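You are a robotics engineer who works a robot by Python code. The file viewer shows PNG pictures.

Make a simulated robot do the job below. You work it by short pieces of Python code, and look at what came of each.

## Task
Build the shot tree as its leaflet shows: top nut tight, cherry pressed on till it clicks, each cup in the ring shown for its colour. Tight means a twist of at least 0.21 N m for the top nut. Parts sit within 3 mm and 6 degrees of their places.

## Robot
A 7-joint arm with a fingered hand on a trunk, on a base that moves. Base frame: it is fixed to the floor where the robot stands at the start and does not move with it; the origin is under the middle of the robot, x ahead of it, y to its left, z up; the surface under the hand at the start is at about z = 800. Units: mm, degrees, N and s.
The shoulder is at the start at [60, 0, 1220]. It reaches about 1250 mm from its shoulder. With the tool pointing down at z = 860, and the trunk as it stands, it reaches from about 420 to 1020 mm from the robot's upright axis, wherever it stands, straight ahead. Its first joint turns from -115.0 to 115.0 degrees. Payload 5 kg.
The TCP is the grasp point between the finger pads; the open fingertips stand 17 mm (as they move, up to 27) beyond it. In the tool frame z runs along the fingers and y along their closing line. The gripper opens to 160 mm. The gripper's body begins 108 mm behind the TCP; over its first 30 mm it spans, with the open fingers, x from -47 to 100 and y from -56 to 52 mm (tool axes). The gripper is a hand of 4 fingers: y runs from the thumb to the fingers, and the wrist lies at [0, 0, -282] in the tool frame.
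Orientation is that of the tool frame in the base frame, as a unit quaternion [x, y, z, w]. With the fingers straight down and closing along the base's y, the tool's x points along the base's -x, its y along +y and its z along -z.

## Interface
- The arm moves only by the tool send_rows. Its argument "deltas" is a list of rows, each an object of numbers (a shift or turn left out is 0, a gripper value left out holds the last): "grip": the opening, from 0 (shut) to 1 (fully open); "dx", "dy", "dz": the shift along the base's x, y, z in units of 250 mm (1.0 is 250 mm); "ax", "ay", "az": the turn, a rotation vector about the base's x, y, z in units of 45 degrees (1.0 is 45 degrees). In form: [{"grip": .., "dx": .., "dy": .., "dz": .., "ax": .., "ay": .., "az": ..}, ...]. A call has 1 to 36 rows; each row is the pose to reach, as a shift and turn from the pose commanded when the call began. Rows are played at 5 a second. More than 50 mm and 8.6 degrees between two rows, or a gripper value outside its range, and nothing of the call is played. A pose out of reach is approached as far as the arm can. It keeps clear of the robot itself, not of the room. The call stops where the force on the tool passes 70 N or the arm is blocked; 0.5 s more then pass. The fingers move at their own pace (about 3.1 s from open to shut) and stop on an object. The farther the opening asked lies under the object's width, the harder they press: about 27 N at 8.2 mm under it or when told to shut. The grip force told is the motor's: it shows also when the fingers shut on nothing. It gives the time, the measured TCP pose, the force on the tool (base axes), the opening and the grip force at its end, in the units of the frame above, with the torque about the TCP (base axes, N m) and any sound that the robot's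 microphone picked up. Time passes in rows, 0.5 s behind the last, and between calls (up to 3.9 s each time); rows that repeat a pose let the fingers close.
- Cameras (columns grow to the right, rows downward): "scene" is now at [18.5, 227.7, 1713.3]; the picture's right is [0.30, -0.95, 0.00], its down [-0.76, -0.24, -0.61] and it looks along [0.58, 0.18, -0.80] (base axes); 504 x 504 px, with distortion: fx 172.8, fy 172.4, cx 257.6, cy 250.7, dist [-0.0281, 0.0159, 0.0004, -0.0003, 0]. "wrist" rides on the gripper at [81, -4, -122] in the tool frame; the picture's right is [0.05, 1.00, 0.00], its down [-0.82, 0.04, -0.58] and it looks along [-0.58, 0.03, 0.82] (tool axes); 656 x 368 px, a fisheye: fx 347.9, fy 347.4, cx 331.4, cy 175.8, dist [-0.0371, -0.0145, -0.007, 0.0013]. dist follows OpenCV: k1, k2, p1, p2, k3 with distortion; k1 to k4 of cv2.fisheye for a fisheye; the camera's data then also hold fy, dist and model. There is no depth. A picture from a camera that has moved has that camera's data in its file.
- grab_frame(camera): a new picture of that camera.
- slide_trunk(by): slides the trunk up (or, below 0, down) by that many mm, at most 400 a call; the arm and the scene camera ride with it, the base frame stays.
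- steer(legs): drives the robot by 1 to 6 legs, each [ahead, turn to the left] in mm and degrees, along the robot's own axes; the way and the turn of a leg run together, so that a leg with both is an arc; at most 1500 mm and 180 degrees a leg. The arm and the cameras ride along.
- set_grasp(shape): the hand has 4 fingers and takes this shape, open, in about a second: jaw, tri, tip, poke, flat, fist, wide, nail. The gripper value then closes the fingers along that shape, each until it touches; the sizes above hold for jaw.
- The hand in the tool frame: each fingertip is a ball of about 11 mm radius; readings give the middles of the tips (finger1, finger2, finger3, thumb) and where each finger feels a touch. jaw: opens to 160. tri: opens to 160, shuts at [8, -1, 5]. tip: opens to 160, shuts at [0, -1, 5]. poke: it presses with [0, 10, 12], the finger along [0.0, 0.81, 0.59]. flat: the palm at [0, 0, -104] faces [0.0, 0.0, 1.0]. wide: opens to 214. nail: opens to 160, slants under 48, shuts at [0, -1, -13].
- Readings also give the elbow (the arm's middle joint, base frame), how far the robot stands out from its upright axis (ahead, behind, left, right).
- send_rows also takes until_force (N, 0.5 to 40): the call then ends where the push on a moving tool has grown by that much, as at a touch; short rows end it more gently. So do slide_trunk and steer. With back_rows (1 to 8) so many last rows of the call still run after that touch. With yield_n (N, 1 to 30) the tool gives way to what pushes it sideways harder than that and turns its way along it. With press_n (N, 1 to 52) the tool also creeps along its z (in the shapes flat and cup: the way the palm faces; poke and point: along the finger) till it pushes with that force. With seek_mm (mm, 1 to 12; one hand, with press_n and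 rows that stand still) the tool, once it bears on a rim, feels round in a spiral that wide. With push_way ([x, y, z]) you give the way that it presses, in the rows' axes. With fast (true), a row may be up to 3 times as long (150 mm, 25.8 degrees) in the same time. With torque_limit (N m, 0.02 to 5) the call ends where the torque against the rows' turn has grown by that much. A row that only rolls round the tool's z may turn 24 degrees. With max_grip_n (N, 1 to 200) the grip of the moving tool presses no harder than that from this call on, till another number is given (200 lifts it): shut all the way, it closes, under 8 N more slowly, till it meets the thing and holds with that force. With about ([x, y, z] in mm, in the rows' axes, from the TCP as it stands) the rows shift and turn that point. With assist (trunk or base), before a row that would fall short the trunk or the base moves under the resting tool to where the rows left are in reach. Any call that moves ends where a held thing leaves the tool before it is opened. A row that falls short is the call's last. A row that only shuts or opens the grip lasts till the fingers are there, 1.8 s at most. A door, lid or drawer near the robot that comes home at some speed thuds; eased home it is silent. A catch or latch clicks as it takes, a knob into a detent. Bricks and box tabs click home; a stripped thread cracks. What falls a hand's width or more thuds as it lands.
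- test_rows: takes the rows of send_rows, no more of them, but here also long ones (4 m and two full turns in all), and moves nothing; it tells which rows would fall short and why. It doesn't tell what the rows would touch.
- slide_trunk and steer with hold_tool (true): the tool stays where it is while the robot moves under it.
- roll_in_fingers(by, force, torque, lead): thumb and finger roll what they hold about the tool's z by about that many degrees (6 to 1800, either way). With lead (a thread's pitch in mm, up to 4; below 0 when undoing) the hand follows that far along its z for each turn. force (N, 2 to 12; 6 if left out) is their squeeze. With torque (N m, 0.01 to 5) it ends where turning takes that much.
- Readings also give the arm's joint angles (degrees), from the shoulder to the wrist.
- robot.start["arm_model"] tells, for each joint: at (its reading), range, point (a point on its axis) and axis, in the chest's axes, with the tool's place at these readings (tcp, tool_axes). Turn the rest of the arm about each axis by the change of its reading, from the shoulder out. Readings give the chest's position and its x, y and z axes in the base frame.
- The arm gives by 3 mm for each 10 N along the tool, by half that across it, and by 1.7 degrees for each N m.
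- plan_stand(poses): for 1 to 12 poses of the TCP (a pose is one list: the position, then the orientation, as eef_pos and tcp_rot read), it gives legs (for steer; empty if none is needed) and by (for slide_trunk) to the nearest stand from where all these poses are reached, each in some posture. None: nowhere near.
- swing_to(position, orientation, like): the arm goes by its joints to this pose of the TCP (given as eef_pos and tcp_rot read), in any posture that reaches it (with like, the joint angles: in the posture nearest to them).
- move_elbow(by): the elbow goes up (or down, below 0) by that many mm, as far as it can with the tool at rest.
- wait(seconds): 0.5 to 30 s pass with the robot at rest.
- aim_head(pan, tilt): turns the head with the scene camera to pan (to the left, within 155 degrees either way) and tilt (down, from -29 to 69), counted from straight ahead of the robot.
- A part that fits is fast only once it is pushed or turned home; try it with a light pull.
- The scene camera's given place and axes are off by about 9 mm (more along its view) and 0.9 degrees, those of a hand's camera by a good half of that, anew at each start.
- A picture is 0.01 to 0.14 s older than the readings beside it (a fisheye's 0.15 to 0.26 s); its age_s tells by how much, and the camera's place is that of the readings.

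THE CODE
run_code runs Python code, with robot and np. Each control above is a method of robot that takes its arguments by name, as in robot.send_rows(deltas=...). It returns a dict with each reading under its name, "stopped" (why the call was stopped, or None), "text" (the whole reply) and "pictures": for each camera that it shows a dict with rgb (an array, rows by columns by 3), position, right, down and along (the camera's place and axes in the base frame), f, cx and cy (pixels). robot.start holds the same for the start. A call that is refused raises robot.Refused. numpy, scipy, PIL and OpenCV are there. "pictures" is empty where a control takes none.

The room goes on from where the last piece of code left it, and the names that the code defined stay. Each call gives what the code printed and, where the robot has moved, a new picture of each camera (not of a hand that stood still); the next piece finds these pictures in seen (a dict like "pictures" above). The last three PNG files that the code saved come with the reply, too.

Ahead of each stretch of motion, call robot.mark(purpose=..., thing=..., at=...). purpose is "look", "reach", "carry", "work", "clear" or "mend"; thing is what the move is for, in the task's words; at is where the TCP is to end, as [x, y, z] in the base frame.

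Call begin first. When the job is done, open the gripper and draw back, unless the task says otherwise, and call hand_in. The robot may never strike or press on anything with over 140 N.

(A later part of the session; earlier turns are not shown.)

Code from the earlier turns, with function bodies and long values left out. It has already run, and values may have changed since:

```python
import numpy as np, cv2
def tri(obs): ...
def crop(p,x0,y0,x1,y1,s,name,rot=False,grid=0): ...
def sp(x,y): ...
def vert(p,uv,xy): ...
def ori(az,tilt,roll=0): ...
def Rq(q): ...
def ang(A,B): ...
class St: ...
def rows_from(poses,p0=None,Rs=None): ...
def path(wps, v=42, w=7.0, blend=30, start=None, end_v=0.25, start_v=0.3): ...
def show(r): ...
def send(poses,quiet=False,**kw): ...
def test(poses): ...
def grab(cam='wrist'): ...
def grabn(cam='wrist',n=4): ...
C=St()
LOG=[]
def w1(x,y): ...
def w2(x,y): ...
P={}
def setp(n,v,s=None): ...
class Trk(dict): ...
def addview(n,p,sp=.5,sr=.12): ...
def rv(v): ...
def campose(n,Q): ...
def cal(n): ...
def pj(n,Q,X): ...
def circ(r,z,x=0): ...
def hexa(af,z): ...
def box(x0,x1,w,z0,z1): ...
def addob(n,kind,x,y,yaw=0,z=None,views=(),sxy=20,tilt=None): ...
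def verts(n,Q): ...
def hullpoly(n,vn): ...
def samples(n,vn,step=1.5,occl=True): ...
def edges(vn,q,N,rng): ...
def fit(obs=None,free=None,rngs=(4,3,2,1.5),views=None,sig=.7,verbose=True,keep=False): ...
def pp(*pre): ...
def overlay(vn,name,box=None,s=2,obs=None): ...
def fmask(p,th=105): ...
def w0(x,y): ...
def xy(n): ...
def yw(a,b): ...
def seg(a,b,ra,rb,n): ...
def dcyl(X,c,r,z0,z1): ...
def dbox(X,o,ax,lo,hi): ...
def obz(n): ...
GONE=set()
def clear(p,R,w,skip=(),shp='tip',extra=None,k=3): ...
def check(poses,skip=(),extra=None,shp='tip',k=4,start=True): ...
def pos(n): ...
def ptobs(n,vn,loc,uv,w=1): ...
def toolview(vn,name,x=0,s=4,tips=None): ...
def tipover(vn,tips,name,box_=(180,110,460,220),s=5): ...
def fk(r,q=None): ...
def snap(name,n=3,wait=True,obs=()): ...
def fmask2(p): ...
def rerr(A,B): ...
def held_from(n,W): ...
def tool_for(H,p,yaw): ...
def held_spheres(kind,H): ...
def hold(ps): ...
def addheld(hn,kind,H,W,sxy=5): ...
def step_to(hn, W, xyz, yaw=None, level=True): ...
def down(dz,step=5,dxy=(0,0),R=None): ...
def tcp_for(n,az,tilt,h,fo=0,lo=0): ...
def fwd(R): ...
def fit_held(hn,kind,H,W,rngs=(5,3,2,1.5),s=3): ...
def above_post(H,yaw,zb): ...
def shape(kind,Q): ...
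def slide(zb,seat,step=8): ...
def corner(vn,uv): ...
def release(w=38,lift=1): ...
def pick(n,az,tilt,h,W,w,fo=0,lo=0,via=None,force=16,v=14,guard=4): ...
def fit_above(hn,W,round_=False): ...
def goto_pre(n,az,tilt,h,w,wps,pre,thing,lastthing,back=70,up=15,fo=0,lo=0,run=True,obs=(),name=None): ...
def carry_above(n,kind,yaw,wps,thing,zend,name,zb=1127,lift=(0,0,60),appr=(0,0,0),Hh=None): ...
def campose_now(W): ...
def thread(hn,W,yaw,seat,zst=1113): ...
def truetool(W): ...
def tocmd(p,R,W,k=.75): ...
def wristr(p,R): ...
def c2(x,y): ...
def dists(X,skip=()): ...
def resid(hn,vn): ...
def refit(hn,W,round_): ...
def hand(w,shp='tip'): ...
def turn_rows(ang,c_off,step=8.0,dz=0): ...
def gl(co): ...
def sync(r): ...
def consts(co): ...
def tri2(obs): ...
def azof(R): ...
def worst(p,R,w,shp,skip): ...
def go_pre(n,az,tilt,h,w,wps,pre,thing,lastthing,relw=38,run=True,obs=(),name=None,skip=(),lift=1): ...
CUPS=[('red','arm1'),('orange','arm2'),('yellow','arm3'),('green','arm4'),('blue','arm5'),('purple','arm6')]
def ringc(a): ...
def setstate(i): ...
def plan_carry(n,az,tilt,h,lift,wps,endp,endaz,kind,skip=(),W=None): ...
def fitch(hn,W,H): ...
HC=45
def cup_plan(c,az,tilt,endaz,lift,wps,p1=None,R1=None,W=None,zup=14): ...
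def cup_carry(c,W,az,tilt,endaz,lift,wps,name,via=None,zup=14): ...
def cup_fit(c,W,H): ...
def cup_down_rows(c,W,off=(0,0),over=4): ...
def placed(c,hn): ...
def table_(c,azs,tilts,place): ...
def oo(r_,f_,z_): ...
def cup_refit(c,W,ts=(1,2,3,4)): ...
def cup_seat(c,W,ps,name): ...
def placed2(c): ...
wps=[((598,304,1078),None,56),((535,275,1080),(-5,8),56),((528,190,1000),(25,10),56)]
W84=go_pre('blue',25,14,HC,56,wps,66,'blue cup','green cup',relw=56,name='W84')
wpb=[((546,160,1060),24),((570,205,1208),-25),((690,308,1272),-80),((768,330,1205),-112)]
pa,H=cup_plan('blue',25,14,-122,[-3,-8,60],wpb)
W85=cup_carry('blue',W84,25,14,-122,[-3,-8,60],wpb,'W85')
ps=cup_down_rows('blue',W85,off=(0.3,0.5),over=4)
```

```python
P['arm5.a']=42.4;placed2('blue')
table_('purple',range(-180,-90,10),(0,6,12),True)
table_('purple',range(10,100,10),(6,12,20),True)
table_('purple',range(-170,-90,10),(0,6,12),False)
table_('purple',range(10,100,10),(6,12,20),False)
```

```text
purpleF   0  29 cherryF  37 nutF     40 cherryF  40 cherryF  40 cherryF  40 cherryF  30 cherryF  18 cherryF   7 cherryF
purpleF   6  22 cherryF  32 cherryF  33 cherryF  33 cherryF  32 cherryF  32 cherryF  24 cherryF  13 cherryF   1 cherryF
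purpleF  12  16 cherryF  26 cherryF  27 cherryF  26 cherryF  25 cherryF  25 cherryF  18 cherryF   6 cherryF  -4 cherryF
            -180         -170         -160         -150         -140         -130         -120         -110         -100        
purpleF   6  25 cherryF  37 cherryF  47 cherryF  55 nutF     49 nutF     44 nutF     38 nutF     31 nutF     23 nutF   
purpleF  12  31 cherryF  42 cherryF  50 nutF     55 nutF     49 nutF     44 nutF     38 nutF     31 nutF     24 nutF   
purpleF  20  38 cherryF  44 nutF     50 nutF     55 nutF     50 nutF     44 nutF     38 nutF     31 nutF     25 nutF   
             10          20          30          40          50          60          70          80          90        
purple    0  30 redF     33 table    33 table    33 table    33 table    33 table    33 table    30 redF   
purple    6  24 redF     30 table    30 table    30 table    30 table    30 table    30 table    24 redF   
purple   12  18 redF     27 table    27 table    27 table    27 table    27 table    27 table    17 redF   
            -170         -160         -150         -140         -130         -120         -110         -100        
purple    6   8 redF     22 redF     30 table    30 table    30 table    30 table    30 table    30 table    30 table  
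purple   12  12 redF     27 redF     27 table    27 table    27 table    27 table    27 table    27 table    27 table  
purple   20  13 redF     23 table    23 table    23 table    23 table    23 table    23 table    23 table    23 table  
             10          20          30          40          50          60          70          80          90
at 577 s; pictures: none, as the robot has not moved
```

```python
wps=[((769,328,1128),None,56),((835,240,1150),(-126,10),56),((775,70,1040),(-134,7),56)]
ps=go_pre('purple',-135,7,HC,56,wps,66,'purple cup','blue cup',relw=56,run=False)
for p_,R_,g_ in ps: print(p_,clear(p_,R_,g_,k=2))
pgp,Rgp=tcp_for('purple',-135,7,HC)
wpp=[((668,55,1050),-138),((640,150,1190),-145)]
pa,H=cup_plan('purple',-135,7,-148,[0,-5,60],wpp)
print(len(pa))
for p_,R_,g_ in pa: print(p_,clear(p_,R_,40,skip=('purple',),shp='grip',extra=held_spheres('cup',H),k=2))
test(ps[2::2]+[(pgp,Rgp,56)]+pa+[(pa[-1][0]-[0,0,42],pa[-1][1],40)])
```

```text
rows 18 clear [(0.2, 'blueF', 'f2_0', 0), (7.4, 'arm5', 'f2_0', 0), (42.4, 'cherryF', 'th_1', 8), (44.1, 'purple', 'f2_0', 17), (46.5, 'nutF', 'th_0', 5)]
rows 13 clear [(42.4, 'cherryF', 'th_1', 2), (44.1, 'purple', 'f2_0', 11), (46.9, 'nutF', 'th_0', 0), (50.3, 'blueF', 'th_0', 0), (53.6, 'redF', 'th_0', 10)]
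every row is in reach
fingertips at the last pose, as now bent (base frame): [[773.0, 22.0, 909.0], [705.0, 48.0, 912.0], [732.0, -21.0, 918.0], [663.0, 90.0, 914.0]]
rows 8 clear [(33.0, 'table', 'f2_0', 6), (44.6, 'redF', 'cam', 6), (55.9, 'arm6', 'palm', 0), (62.0, 'arm1', 'th_0', 3)]
[ 762.6  317.4 1063.4] [(6.2, 'blueF', 'f2_0'), (11.2, 'arm5', 'f2_0')]
[ 762.6  317.4 1063.9] [(6.2, 'blueF', 'f2_0'), (11.6, 'arm5', 'f2_0')]
[ 763.8  319.3 1075.6] [(6.2, 'blueF', 'f2_0'), (21.3, 'arm5', 'f2_0')]
[ 766.3  323.5 1101. ] [(16.7, 'blueF', 'f2_0'), (45.2, 'arm5', 'f2_0')]
[ 777.5  316.  1128.5] [(39.7, 'blueF', 'th_0'), (53.6, 'nutF', 'th_0')]
[ 799.7  287.1 1138.2] [(46.5, 'nutF', 'th_0'), (47.9, 'cherryF', 'th_0')]
[ 819.1  255.8 1142.8] [(49.2, 'cherryF', 'th_1'), (53.2, 'nutF', 'th_0')]
[ 825.3  224.2 1136.4] [(48.6, 'cherryF', 'th_1'), (57.1, 'nutF', 'th_0')]
[ 818.2  192.3 1119.1] [(42.4, 'cherryF', 'th_1'), (52.3, 'nutF', 'th_1')]
[ 806.8  160.2 1098.4] [(50.2, 'cherryF', 'th_1'), (52.5, 'nutF', 'th_1')]
[ 795.5  128.2 1077.7] [(69.0, 'nutF', 'th_1'), (69.7, 'cherryF', 'th_1')]
[ 783.3   98.7 1056. ] [(79.1, 'arm6', 'th_1'), (91.7, 'nutF', 'th_1')]
[ 767.1   79.2 1030.8] [(77.6, 'arm6', 'th_1'), (107.4, 'cherryF', 'palm')]
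[ 747.    70.4 1001.8] [(76.7, 'arm6', 'th_1'), (90.6, 'redF', 'th_0')]
[723.7  69.6 970. ] [(65.3, 'redF', 'th_0'), (77.3, 'arm6', 'palm')]
[703.7  69.5 942.7] [(54.1, 'redF', 'th_0'), (64.1, 'arm6', 'palm')]
[690.7  69.4 925. ] [(52.2, 'purple', 'th_0'), (55.0, 'redF', 'th_0')]
[684.8  69.4 917. ] [(44.1, 'purple', 'f2_0'), (54.2, 'arm6', 'palm')]
rows 15 clear [(14.6, 'arm6', 'held', 13), (18.9, 'table', 'held', 0), (39.4, 'nutF', 'held', 13), (39.5, 'cherryF', 'held', 12), (51.7, 'post', 'held', 13), (52.3, 's5', 'held', 13)]
15
[678.8  63.1 862.4] [(10.9, 'table', 'held'), (53.9, 'arm1', 'held')]
[678.8  61.1 886. ] [(34.5, 'table', 'held'), (55.6, 'redF', 'held')]
[677.8  58.8 922.2] [(58.6, 'redF', 'held'), (59.5, 'arm6', 'palm')]
[675.1  57.7 958.5] [(60.6, 'arm6', 'palm'), (68.8, 'redF', 'held')]
[672.3  56.6 994.8] [(64.2, 'arm6', 'palm'), (85.1, 'redF', 'held')]
[ 669.2   57.7 1030.4] [(70.7, 'arm6', 'th_1'), (88.1, 'cherryF', 'cam')]
[ 664.8   67.1 1063.4] [(67.5, 'arm6', 'th_1'), (81.1, 'cherryF', 'cam')]
[ 659.2   84.8 1093.9] [(66.0, 'arm6', 'th_1'), (71.9, 'cherryF', 'cam')]
[ 653.3  105.  1123.6] [(61.8, 'arm6', 'th_0'), (74.4, 'cherryF', 'cam')]
[ 647.3  125.1 1153.4] [(58.2, 'arm6', 'held'), (84.5, 'cherryF', 'cam')]
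[ 642.7  147.  1178. ] [(55.2, 'arm6', 'held'), (97.5, 'cherryF', 'th_0')]
[ 643.9  176.1 1180.5] [(45.7, 'arm6', 'held'), (74.3, 'cherryF', 'held')]
[ 648.1  204.9 1170.3] [(35.0, 'arm6', 'held'), (49.4, 'cherryF', 'held')]
[ 649.9  217.1 1159. ] [(23.7, 'arm6', 'held'), (39.5, 'cherryF', 'held')]
[ 649.9  217.1 1149.9] [(14.6, 'arm6', 'held'), (39.4, 'nutF', 'held')]
every row is in reach
fingertips at the last pose, as now bent (base frame): [[726.0, 151.0, 1100.0], [665.0, 192.0, 1103.0], [676.0, 119.0, 1109.0], [634.0, 242.0, 1105.0]]
at 577 s; pictures: scene, wrist
```

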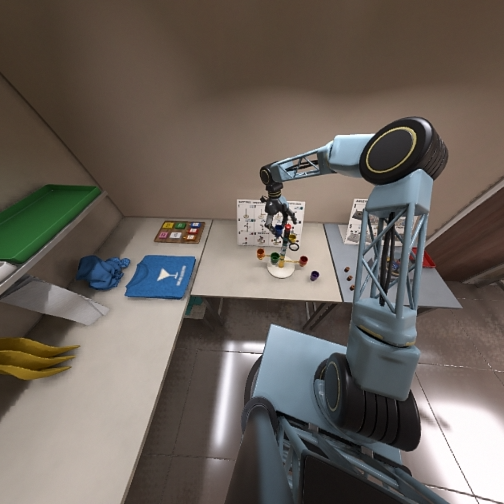

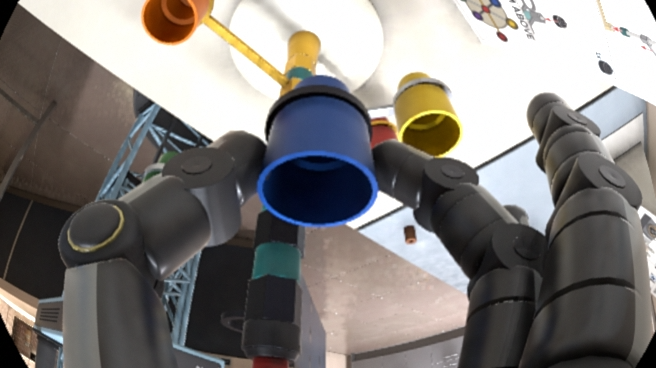

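```python
wps=[((769,328,1132),None,56),((845,240,1155),(-126,10),56),((780,65,1040),(-134,7),56)]
W87=go_pre('purple',-135,7,HC,56,wps,66,'purple cup','blue cup',relw=56,name='W87')
```

```text
rows 18 clear [(0.2, 'blueF', 'f2_0', 0), (7.4, 'arm5', 'f2_0', 0), (44.0, 'cherryF', 'palm', 0), (44.1, 'purple', 'f2_0', 17), (49.6, 'nutF', 'th_0', 5)]
rows 13 clear [(44.1, 'purple', 'f2_0', 11), (51.1, 'cherryF', 'th_1', 3), (51.9, 'nutF', 'th_0', 0), (53.5, 'redF', 'th_0', 10), (54.2, 'arm6', 'palm', 11)]
every row is in reach
fingertips at the last pose, as now bent (base frame): [[773.0, 22.0, 909.0], [705.0, 48.0, 912.0], [732.0, -21.0, 918.0], [663.0, 90.0, 914.0]]
rows 8 clear [(33.0, 'table', 'f2_0', 6), (44.6, 'redF', 'cam', 6), (55.9, 'arm6', 'palm', 0), (62.0, 'arm1', 'th_0', 3)]
t 582.6 pos [687.9  70.2 918. ] cmd [684.8  69.4 917. ] dR 0.21 F [-0.2, 0.2, 0.2] T [0.01, 0.0, -0.02] w 56.2 ff 0.1 stopped None
  q [16.4, 40.5, 31.6, 119.8, -41.1, 37.8, 90.6] tips [[30.3, 125.1, -15.1], [0.3, 39.2, 5.8], [-30.1, 122.3, -14.0], [-0.2, -40.0, 4.4]]
  > joints allow a turn about the tool's z of: [170.0, -290.0]
purple/W87 0.46
W87.tx=0.03(0.36) W87.rx=0.08(0.09) W87.ty=-0.73(0.35) W87.ry=0.01(0.10) W87.tz=0.51(0.43) W87.rz=0.00(0.12)
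purple.x=677.99(0.17) purple.y=63.93(0.19)
bias [3.4 1.  1.6] [0.1 0.  0.2] [505.3, -76.0, 1574.1]
at 583 s; pictures: scene, wrist, a.png
```

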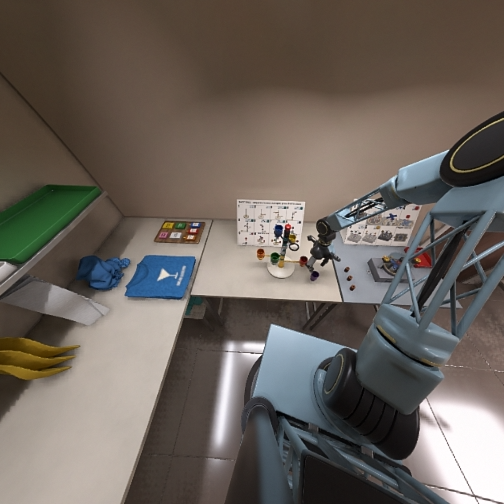

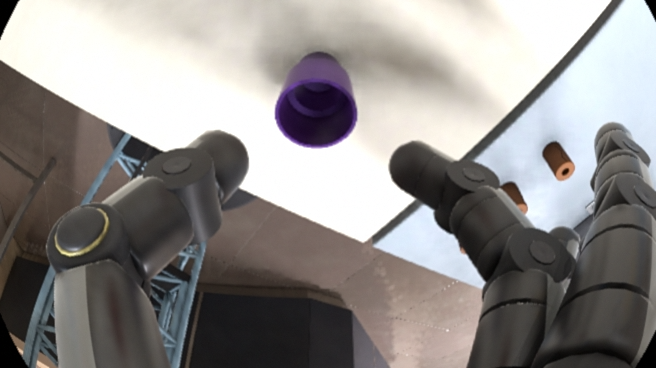

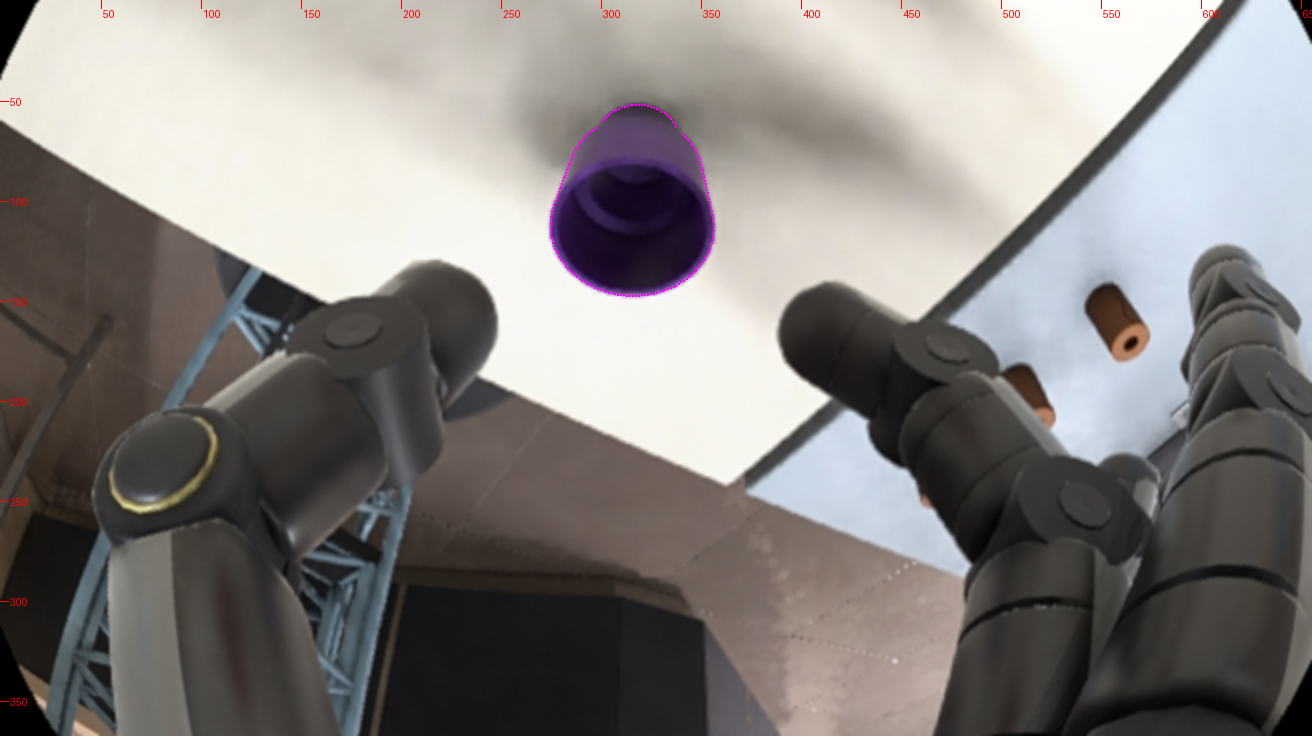

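```python
W88=cup_carry('purple',W87,-135,7,-148,[0,-5,60],wpp,'W88')
if W88 is not None: cup_refit('purple',W88)
```

```text
t 586.3 pos [677.3  61.6 851.9] cmd [676.1  63.1 850.8] dR 0.40 F [-0.7, 0.4, 0.1] T [0.01, 0.02, 0.01] w 56.2 ff 0.1 stopped None
  q [12.5, 45.9, 25.4, 120.4, -46.6, 31.2, 95.5] tips [[30.3, 125.1, -15.1], [0.3, 39.2, 5.8], [-30.1, 122.3, -14.0], [-0.2, -40.0, 4.4]]
  > joints allow a turn about the tool's z of: [170.0, -290.0]
rows 15 clear [(14.0, 'arm6', 'held', 13), (18.2, 'table', 'held', 0), (40.9, 'cherryF', 'held', 12), (40.9, 'nutF', 'held', 13), (53.0, 'post', 'held', 13), (53.4, 's5', 'held', 13)]
t 588.1 pos [677.2  61.6 852. ] cmd [676.1  63.1 850.8] dR 0.30 F [0.5, -0.1, 1.4] T [0.02, 0.04, -0.01] w 38.0 ff 8.9 stopped None
  q [12.5, 45.8, 25.4, 120.5, -46.6, 31.2, 95.5] tips [[30.0, 108.3, -2.8], [0.4, 28.8, 5.9], [-30.1, 109.2, -2.2], [0.0, -31.1, 4.5]]
  > mean force: [-0.07, -0.03, 0.11]
  > touch: [-, [0.8, 20.6, 5.4], -, [-1.0, -20.2, 3.9]]
  > joints allow a turn about the tool's z of: [170.0, -290.0]
t 591.6 pos [ 649.2  214.1 1152.2] cmd [ 648.4  216.6 1149.3] dR 0.20 F [-0.5, 0.0, -0.4] T [0.01, -0.02, 0.02] w 37.9 ff 8.8 stopped None
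  q [14.6, 21.8, 46.9, 112.8, -18.2, 60.5, 99.7] tips [[30.5, 95.0, 4.4], [0.4, 28.8, 5.9], [-29.9, 95.0, 4.1], [0.0, -31.1, 4.5]]
  > touch: [-, [0.4, 21.0, 4.6], -, [-1.0, -21.4, 3.5]]
  > joints allow a turn about the tool's z of: [80.0, -320.0]
arm6/W88 0.39 h88/W88 0.38
arm6.x=706.00(0.32) arm6.y=264.01(0.33) arm6.a=-139.90(0.33) arm6.z=1081.75(0.53)
h88.x=652.65(0.22) h88.y=214.91(0.28) h88.z=1105.55(0.38) h88.u=-0.47(0.48) h88.v=1.38(0.51)
ring [ 648.8  215.8 1086.4] cup off [ 3.8 -0.9 19.2]
cup axis at the pinch, in tool [3.4 0.7 2.7]
150.6 [652.6, 214.9, 1105.5, -0.4, 1.3]
150.0 [652.6, 214.9, 1105.5, -0.4, 1.3]
149.3 [652.6, 214.9, 1105.5, -0.4, 1.3]
149.1 [652.6, 214.9, 1105.5, -0.4, 1.4]
148.9 [652.6, 214.9, 1105.5, -0.4, 1.3]
147.6 [652.6, 214.9, 1105.5, -0.4, 1.3]
cup off [ 3.8 -0.9 19.1]
in tool [3.3 0.7 2.8]
at 592 s; pictures: scene, wrist, a.png
```

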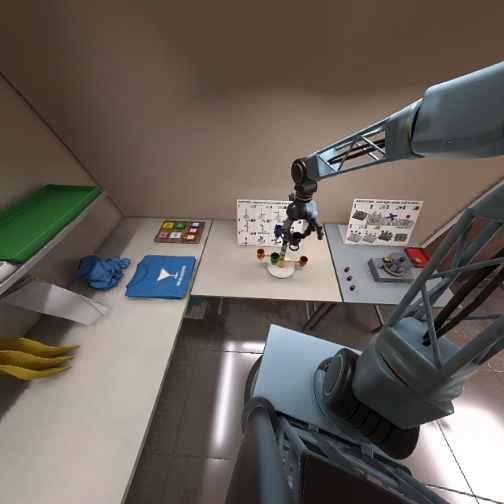

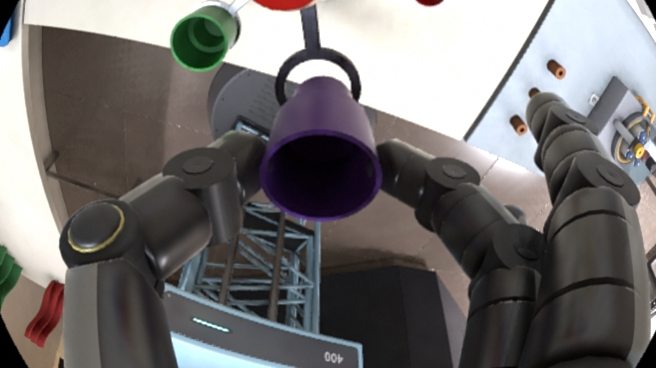

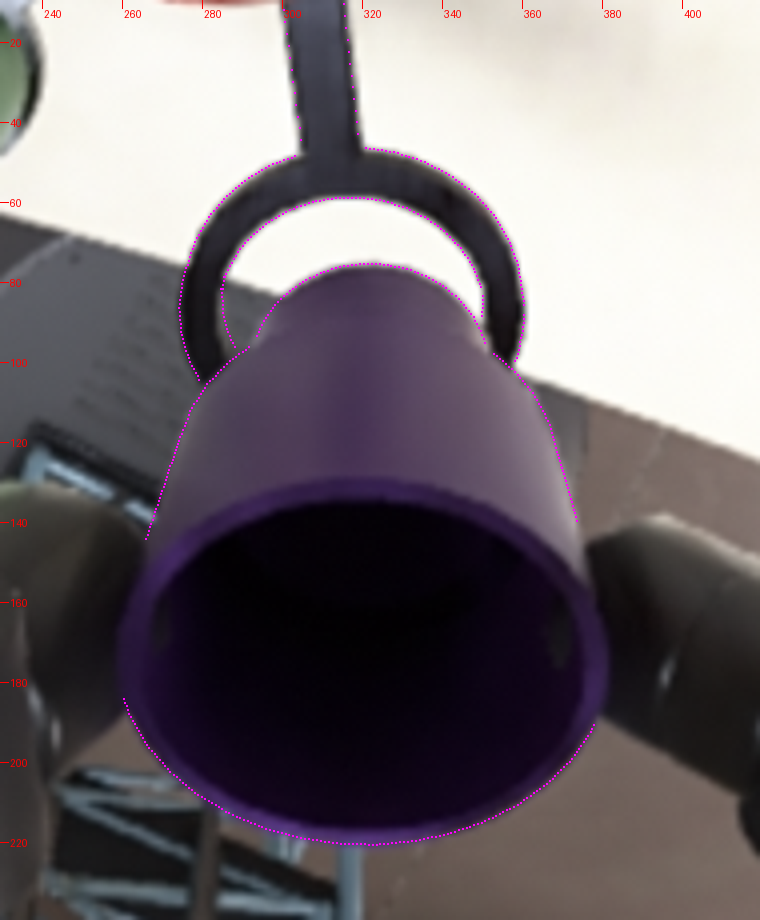

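```python
ps=cup_down_rows('purple',W88,off=(1.2,-0.3),over=4);test(ps)
check([(p_,R_,40) for p_,R_,g_ in ps],skip=('arm6','purple'),shp='grip',start=False)
W89=cup_seat('purple',W88,ps,'W89')
```

```text
every row is in reach
fingertips at the last pose, as now bent (base frame): [[721.0, 151.0, 1094.0], [660.0, 191.0, 1096.0], [670.0, 119.0, 1101.0], [629.0, 242.0, 1097.0]]
rows 11 clear [(22.8, 'cherryF', 'cam', 9), (55.7, 'nutF', 'th_0', 0), (59.6, 's5', 'th_0', 9), (60.7, 'greenF', 'th_0', 9)]
t 594.8 pos [ 646.1  216.6 1109.7] cmd [ 646.1  216.6 1109.7] dR 0.00 F [0.2, -0.9, 1.3] T [0.02, 0.05, 0.01] w 38.1 ff 9.0 stopped stopped in row 10: the force on the tool changed by as much as was asked; the commanded pose now lies on the row's line, as far along as the tool got
  q [12.3, 23.8, 44.5, 116.1, -20.8, 54.4, 102.2] tips [[30.5, 95.0, 4.4], [0.4, 28.8, 5.9], [-29.9, 95.0, 4.1], [0.0, -31.1, 4.5]]
  > touch: [-, [1.0, 20.8, 4.7], -, [-0.8, -20.9, 4.1]]
  > joints allow a turn about the tool's z of: [80.0, -320.0]
  > stopped in row 10: the force on the tool changed by as much as was asked; the commanded pose now lies on the row's line, as far along as the tool got
r89/W89 0.52
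h89/W89 0.47
h89.x=648.74(0.33) h89.y=219.61(0.33) h89.z=1063.65(0.32) h89.u=-0.06(0.61) h89.v=0.72(0.61)
seat error [0.5 1.7 3.1] vs model ring [-0.1  3.8  3.1] F [0.08, -0.22, 1.32]
at 595 s; pictures: scene, wrist, a.png
```

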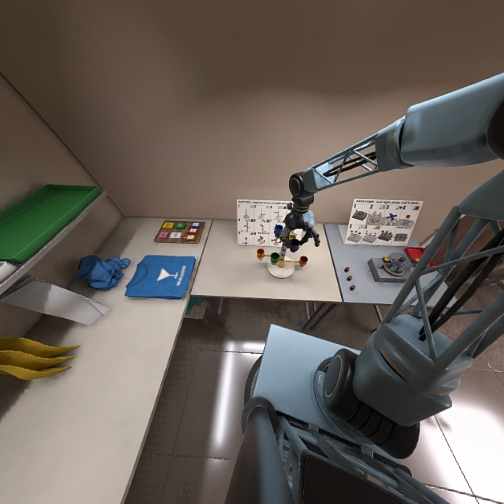

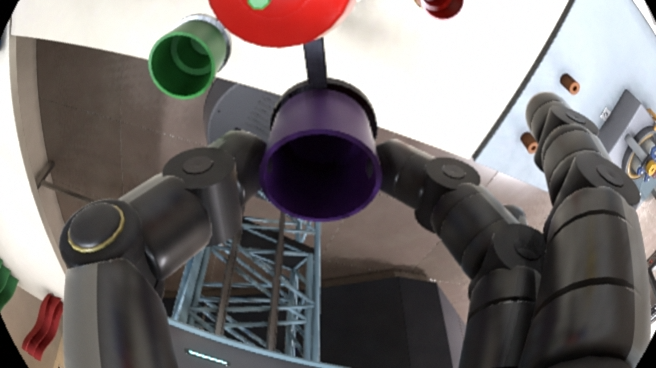

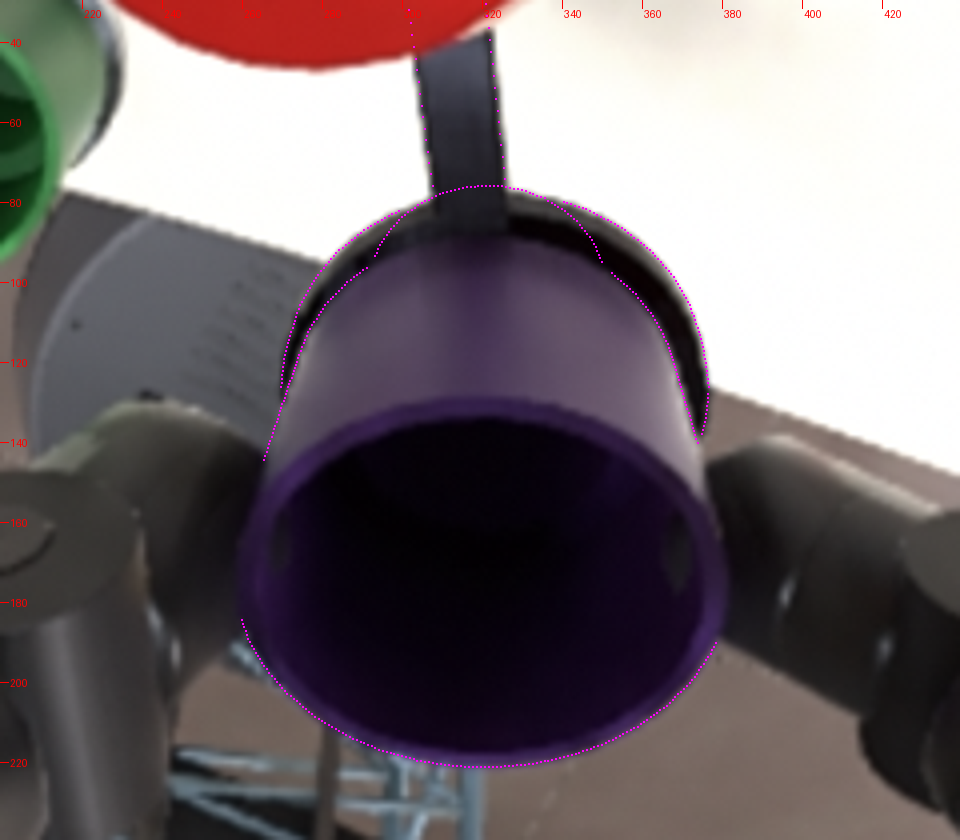

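```python
p0=C.p.copy();sh=np.array([0.62,-0.78,0])*2.0
ps=[(p0+sh*0.5+[0,0,0.5],C.R,None),(p0+sh+[0,0,0.5],C.R,None),(p0+sh,C.R,None)]
W90=cup_seat('purple',W89,ps,'W90')
e=pos('h90')-ringc('r90');print('sideways (finger side +)',e@C.R[:,1])
```

```text
t 596.1 pos [ 646.5  215.  1110.2] cmd [ 647.3  215.  1109.7] dR 0.00 F [0.6, -0.8, -0.3] T [0.04, 0.02, -0.01] w 38.1 ff 8.9 stopped None
  q [12.4, 23.9, 44.4, 115.9, -20.8, 54.5, 102.0] tips [[30.5, 95.0, 4.4], [0.4, 28.8, 5.9], [-29.9, 95.0, 4.1], [0.0, -31.1, 4.5]]
  > touch: [-, [1.4, 21.4, 4.9], -, [-0.6, -22.0, 4.3]]
  > joints allow a turn about the tool's z of: [80.0, -320.0]
r90/W90 0.61
h90/W90 0.49
h90.x=651.16(0.25) h90.y=217.19(0.40) h90.z=1062.57(0.32) h90.u=-0.52(0.70) h90.v=0.94(0.51)
seat error [1.6 0.3 2.5] vs model ring [2.4 1.3 2. ] F [0.11, 0.31, 0.04]
sideways (finger side +) 0.6152105197351755
at 597 s; pictures: scene, wrist, a.png
```

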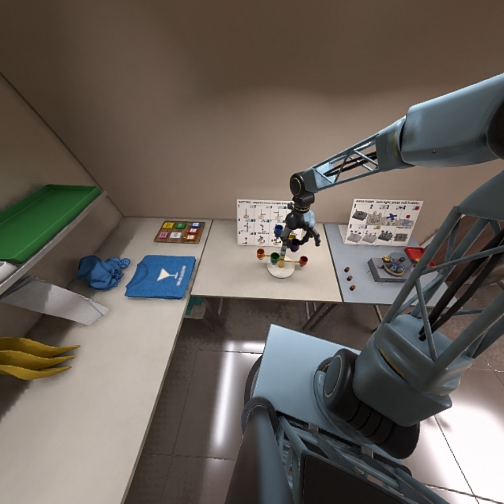

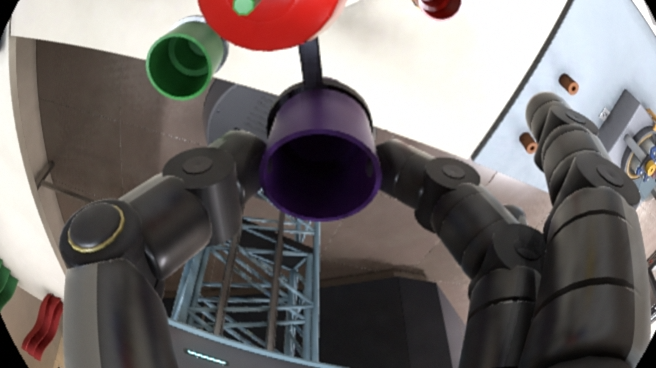

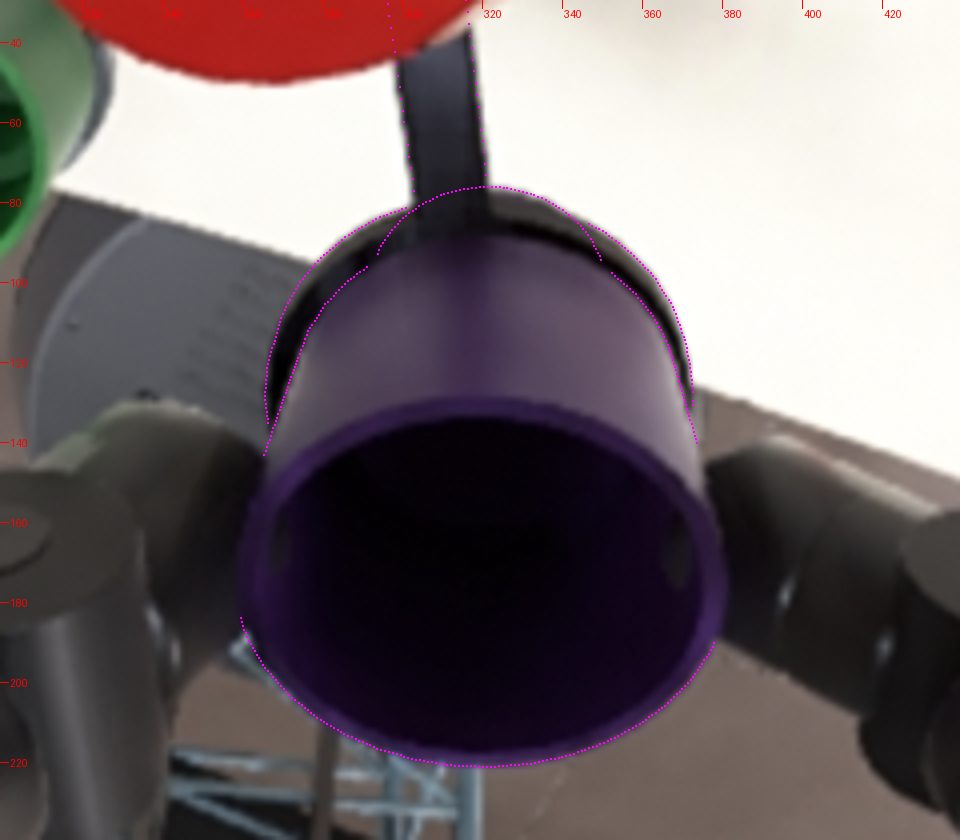

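```python
p0=C.p+np.array([0.62,-0.78,0])*0.9+[0,0,-0.4]
first=[(p0,C.R,None),(p0,C.R,None),(p0,C.R,56),(p0+[0,0,1],C.R,56)]
pend=np.array([745,282,1345.])
pa=path([(p0+[2,1,85],C.R,56),(pend,ori(-148,-6),150)],start=first[-1],blend=60,v=40)
P['purpleF.x'],P['purpleF.y'],P['purpleF.z']=649.8,215.8,1060.3;GONE.discard('purpleF')
check(pa,k=4,start=False);test(first+pa)
robot.mark(purpose='clear',thing='purple cup',at=[float(x) for x in pend])
r=send(first,quiet=True);print(r['gripper_width'],r['wrist_force'],r.get('heard'))
r=send(pa)
robot.wait(seconds=1.5)
W91=snap('W91')
crop(W91,130,0,530,368,3,'a.png')
sc=grabn('scene',4)
crop(sc,235,195,335,300,9,'b.png')
```

```text
rows 10 clear [(7.7, 'purpleF', 'f2_0', 0), (29.9, 'arm6', 'f2_0', 0), (51.4, 'cherryF', 'cam', 0), (55.4, 'nutF', 'th_0', 0)]
every row is in reach
fingertips at the last pose, as now bent (base frame): [[821.0, 217.0, 1343.0], [761.0, 257.0, 1339.0], [770.0, 185.0, 1338.0], [729.0, 308.0, 1340.0]]
55.9 [0.2, -0.1, 0.0] None
t 601.4 pos [ 745.2  281.  1345. ] cmd [ 745.  282. 1345.] dR 0.52 F [-0.7, -0.5, -0.3] T [0.0, 0.0, -0.02] w 102.4 ff 0.0 stopped None
  q [12.8, 18.5, 49.1, 90.5, -15.2, 71.5, 96.6] tips [[30.1, 123.1, -14.7], [0.1, 63.9, 5.9], [-30.2, 123.5, -13.7], [-0.4, -66.6, 3.8]]
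  > joints allow a turn about the tool's z of: [80.0, -310.0]
at 604 s; pictures: scene, wrist, a.png, b.png
```

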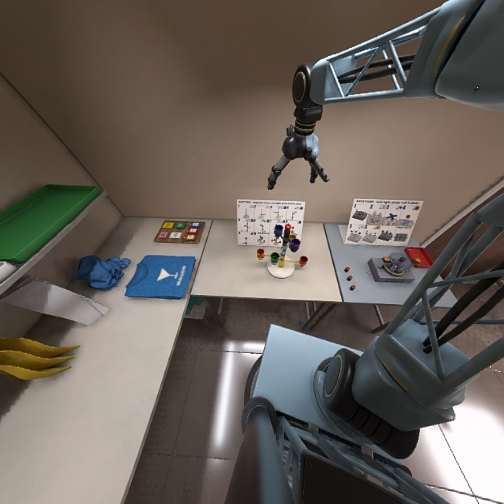

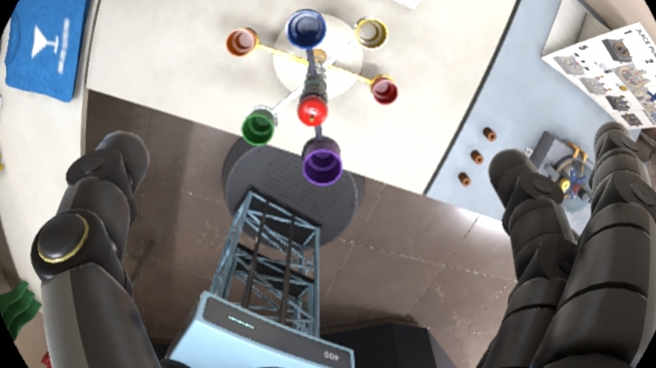

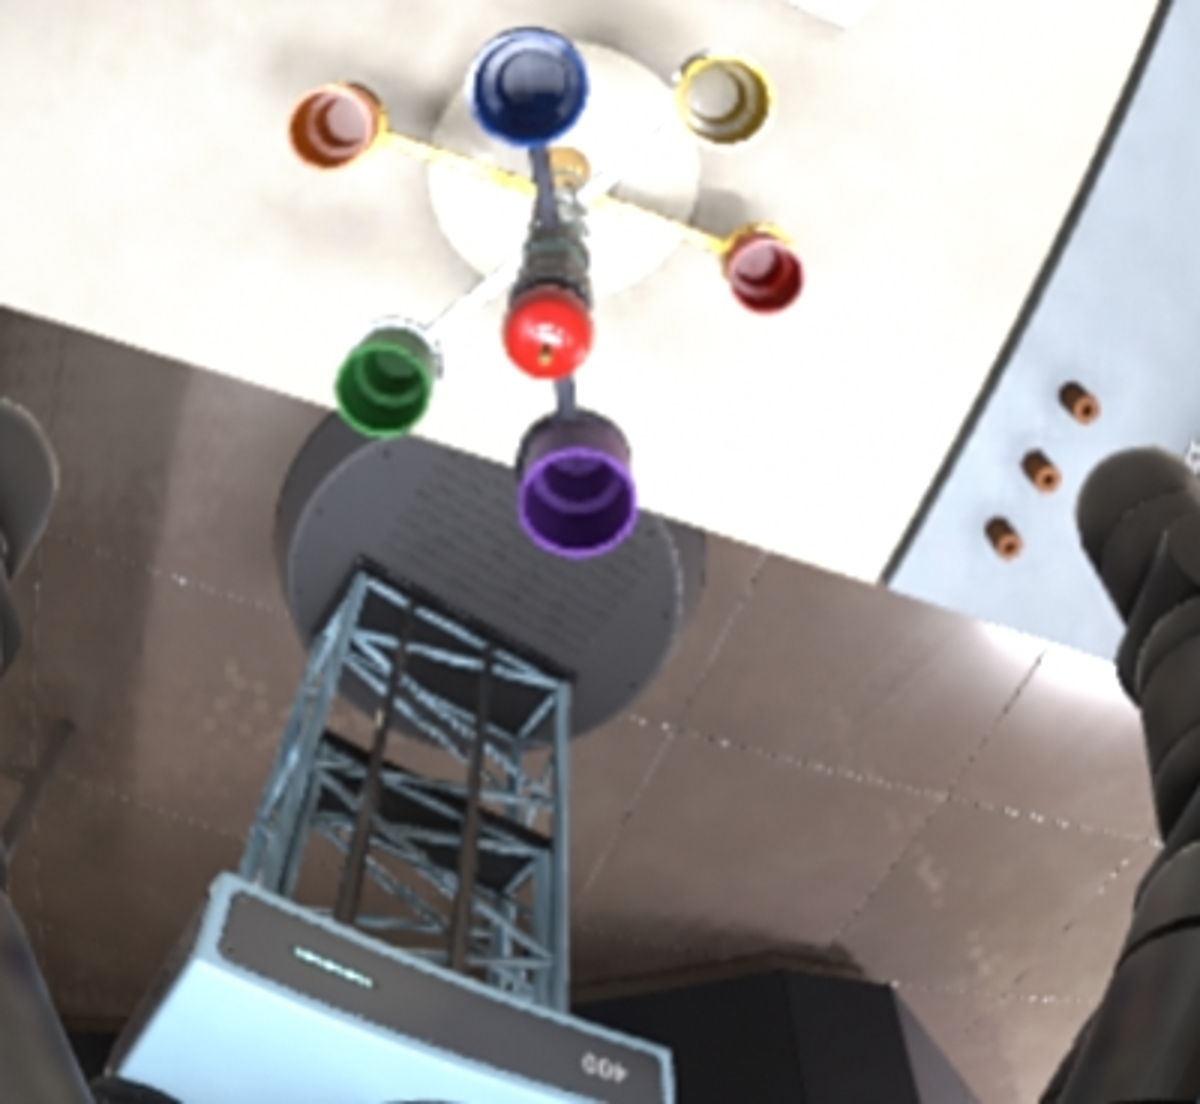

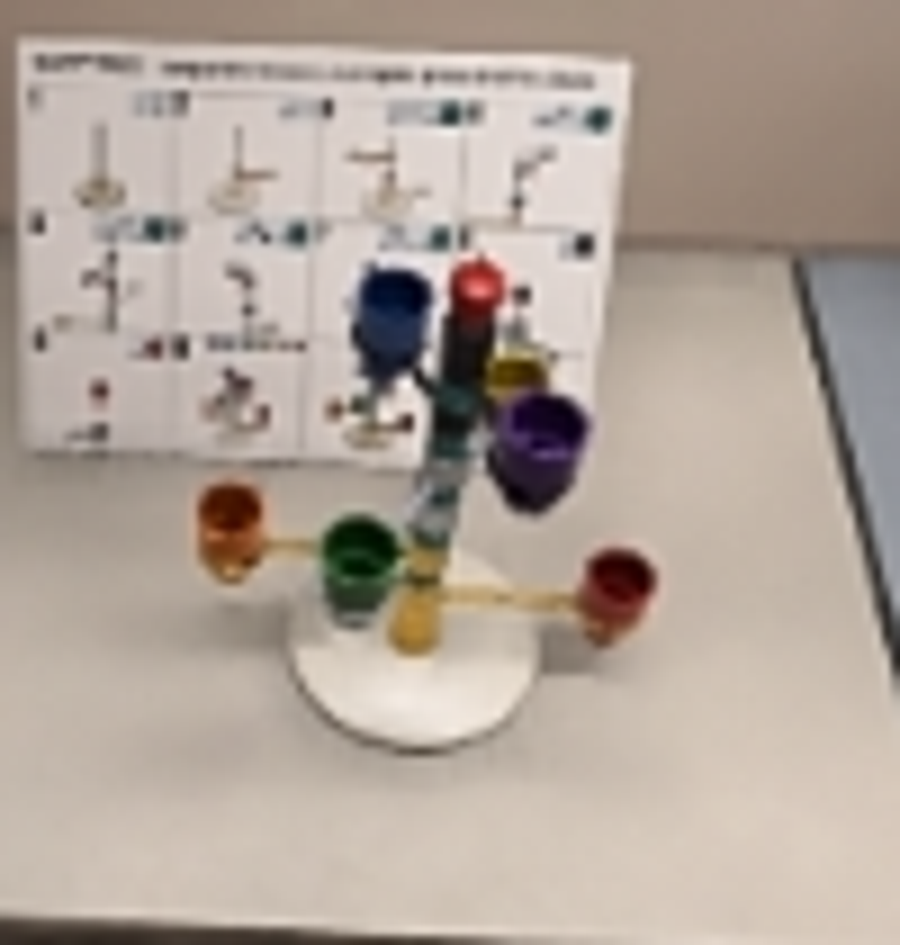

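```python
obs=[]
for c,a in CUPS:
    P[a+'.x'],P[a+'.y']=706.7,264.9
P['arm6.a']=-140.3
for c,a in CUPS:
    q=ringc(a);n='z'+c;addob(n,'cup',q[0],q[1],0,z=(q[2]-25.8,0.8),views=['W91'],sxy=2.5);GONE.add(n);obs.append(n)
addob('zch','cherry',706.7,264.9,0,z=(1124.0,1),views=['W91'],sxy=0.3);GONE.add('zch')
fit(obs+['zch'],rngs=(3,2,1.5),free=lambda k:k.startswith(('W91.','zch.')+tuple(o+'.' for o in obs)))
for c,a in CUPS: print(c,np.round(pos('z'+c)-ringc(a)+[0,0,25.8],1))
pp('zch','W91')
overlay('W91','a.png',box=(200,0,420,200),s=5,obs=obs+['zch'])
import re
for l in LOG[-60:]:
    t_=l['text'] if isinstance(l,dict) else str(l)
    m=re.search(r'heard[^\n]*',t_)
    if m: print(re.search(r'time: [\d.]+',t_).group(0),m.group(0)[:60])
```

```text
zred/W91 0.60 zorange/W91 0.69 zyellow/W91 0.62 zgreen/W91 0.56 zblue/W91 0.69 zpurple/W91 0.73 zch/W91 0.44
red [-1.9  2.  -0.2]
orange [ 2.2  0.2 -0.1]
yellow [-0.3  3.  -0.1]
green [ 0.3 -0.8 -0.2]
blue [ 0.7 -1.3  0.2]
purple [ 1.9 -0.7 -0.3]
zch.x=706.59(0.27) zch.y=264.87(0.27) zch.z=1124.71(0.86)
W91.tx=0.10(0.42) W91.rx=0.01(0.08) W91.ty=-0.10(0.43) W91.ry=0.05(0.08) W91.tz=-0.12(0.47) W91.rz=0.02(0.11)
time: 465.2 heard: snap
time: 467.7 heard: pop
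time: 471.5 heard: snap
at 604 s; pictures: a.png
```

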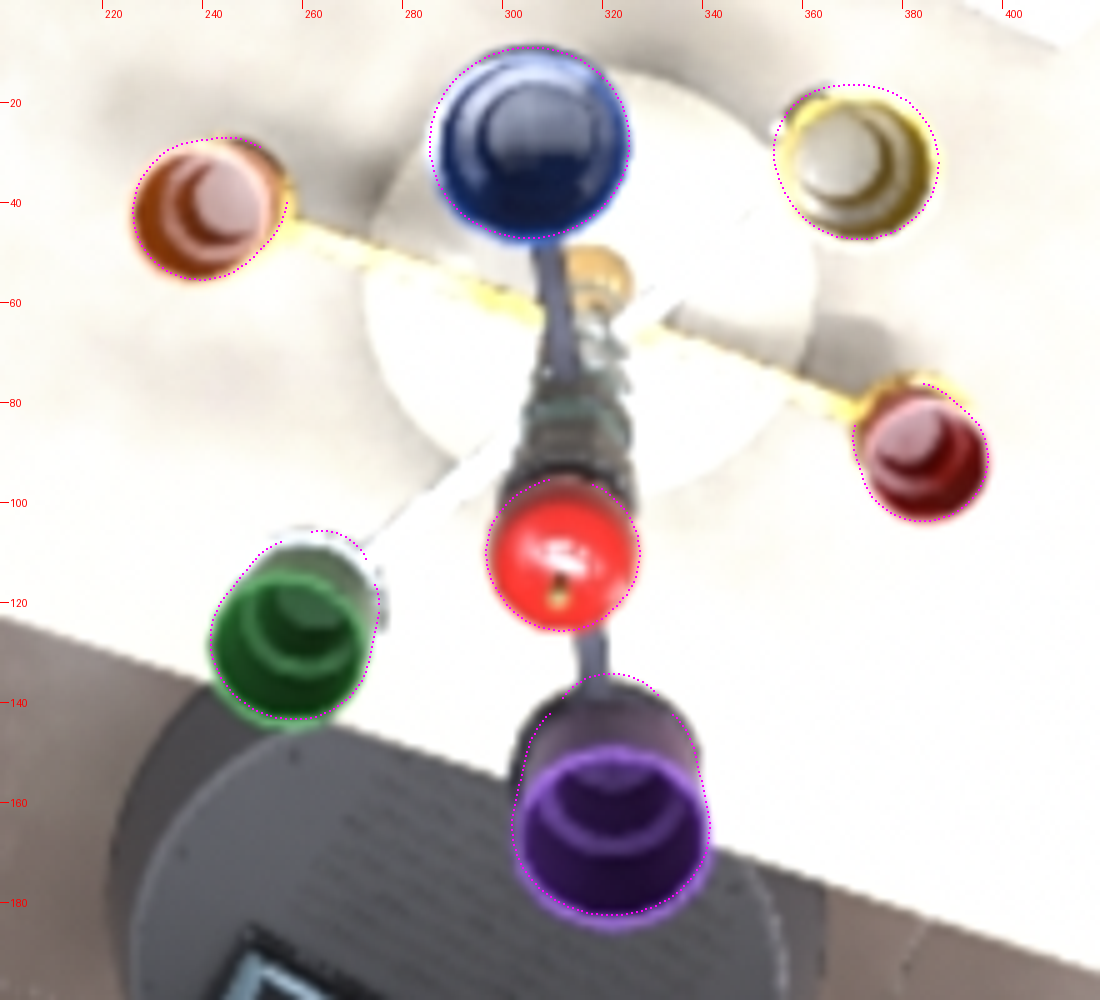

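Request:
hand_in()

```text
Handed in.
```

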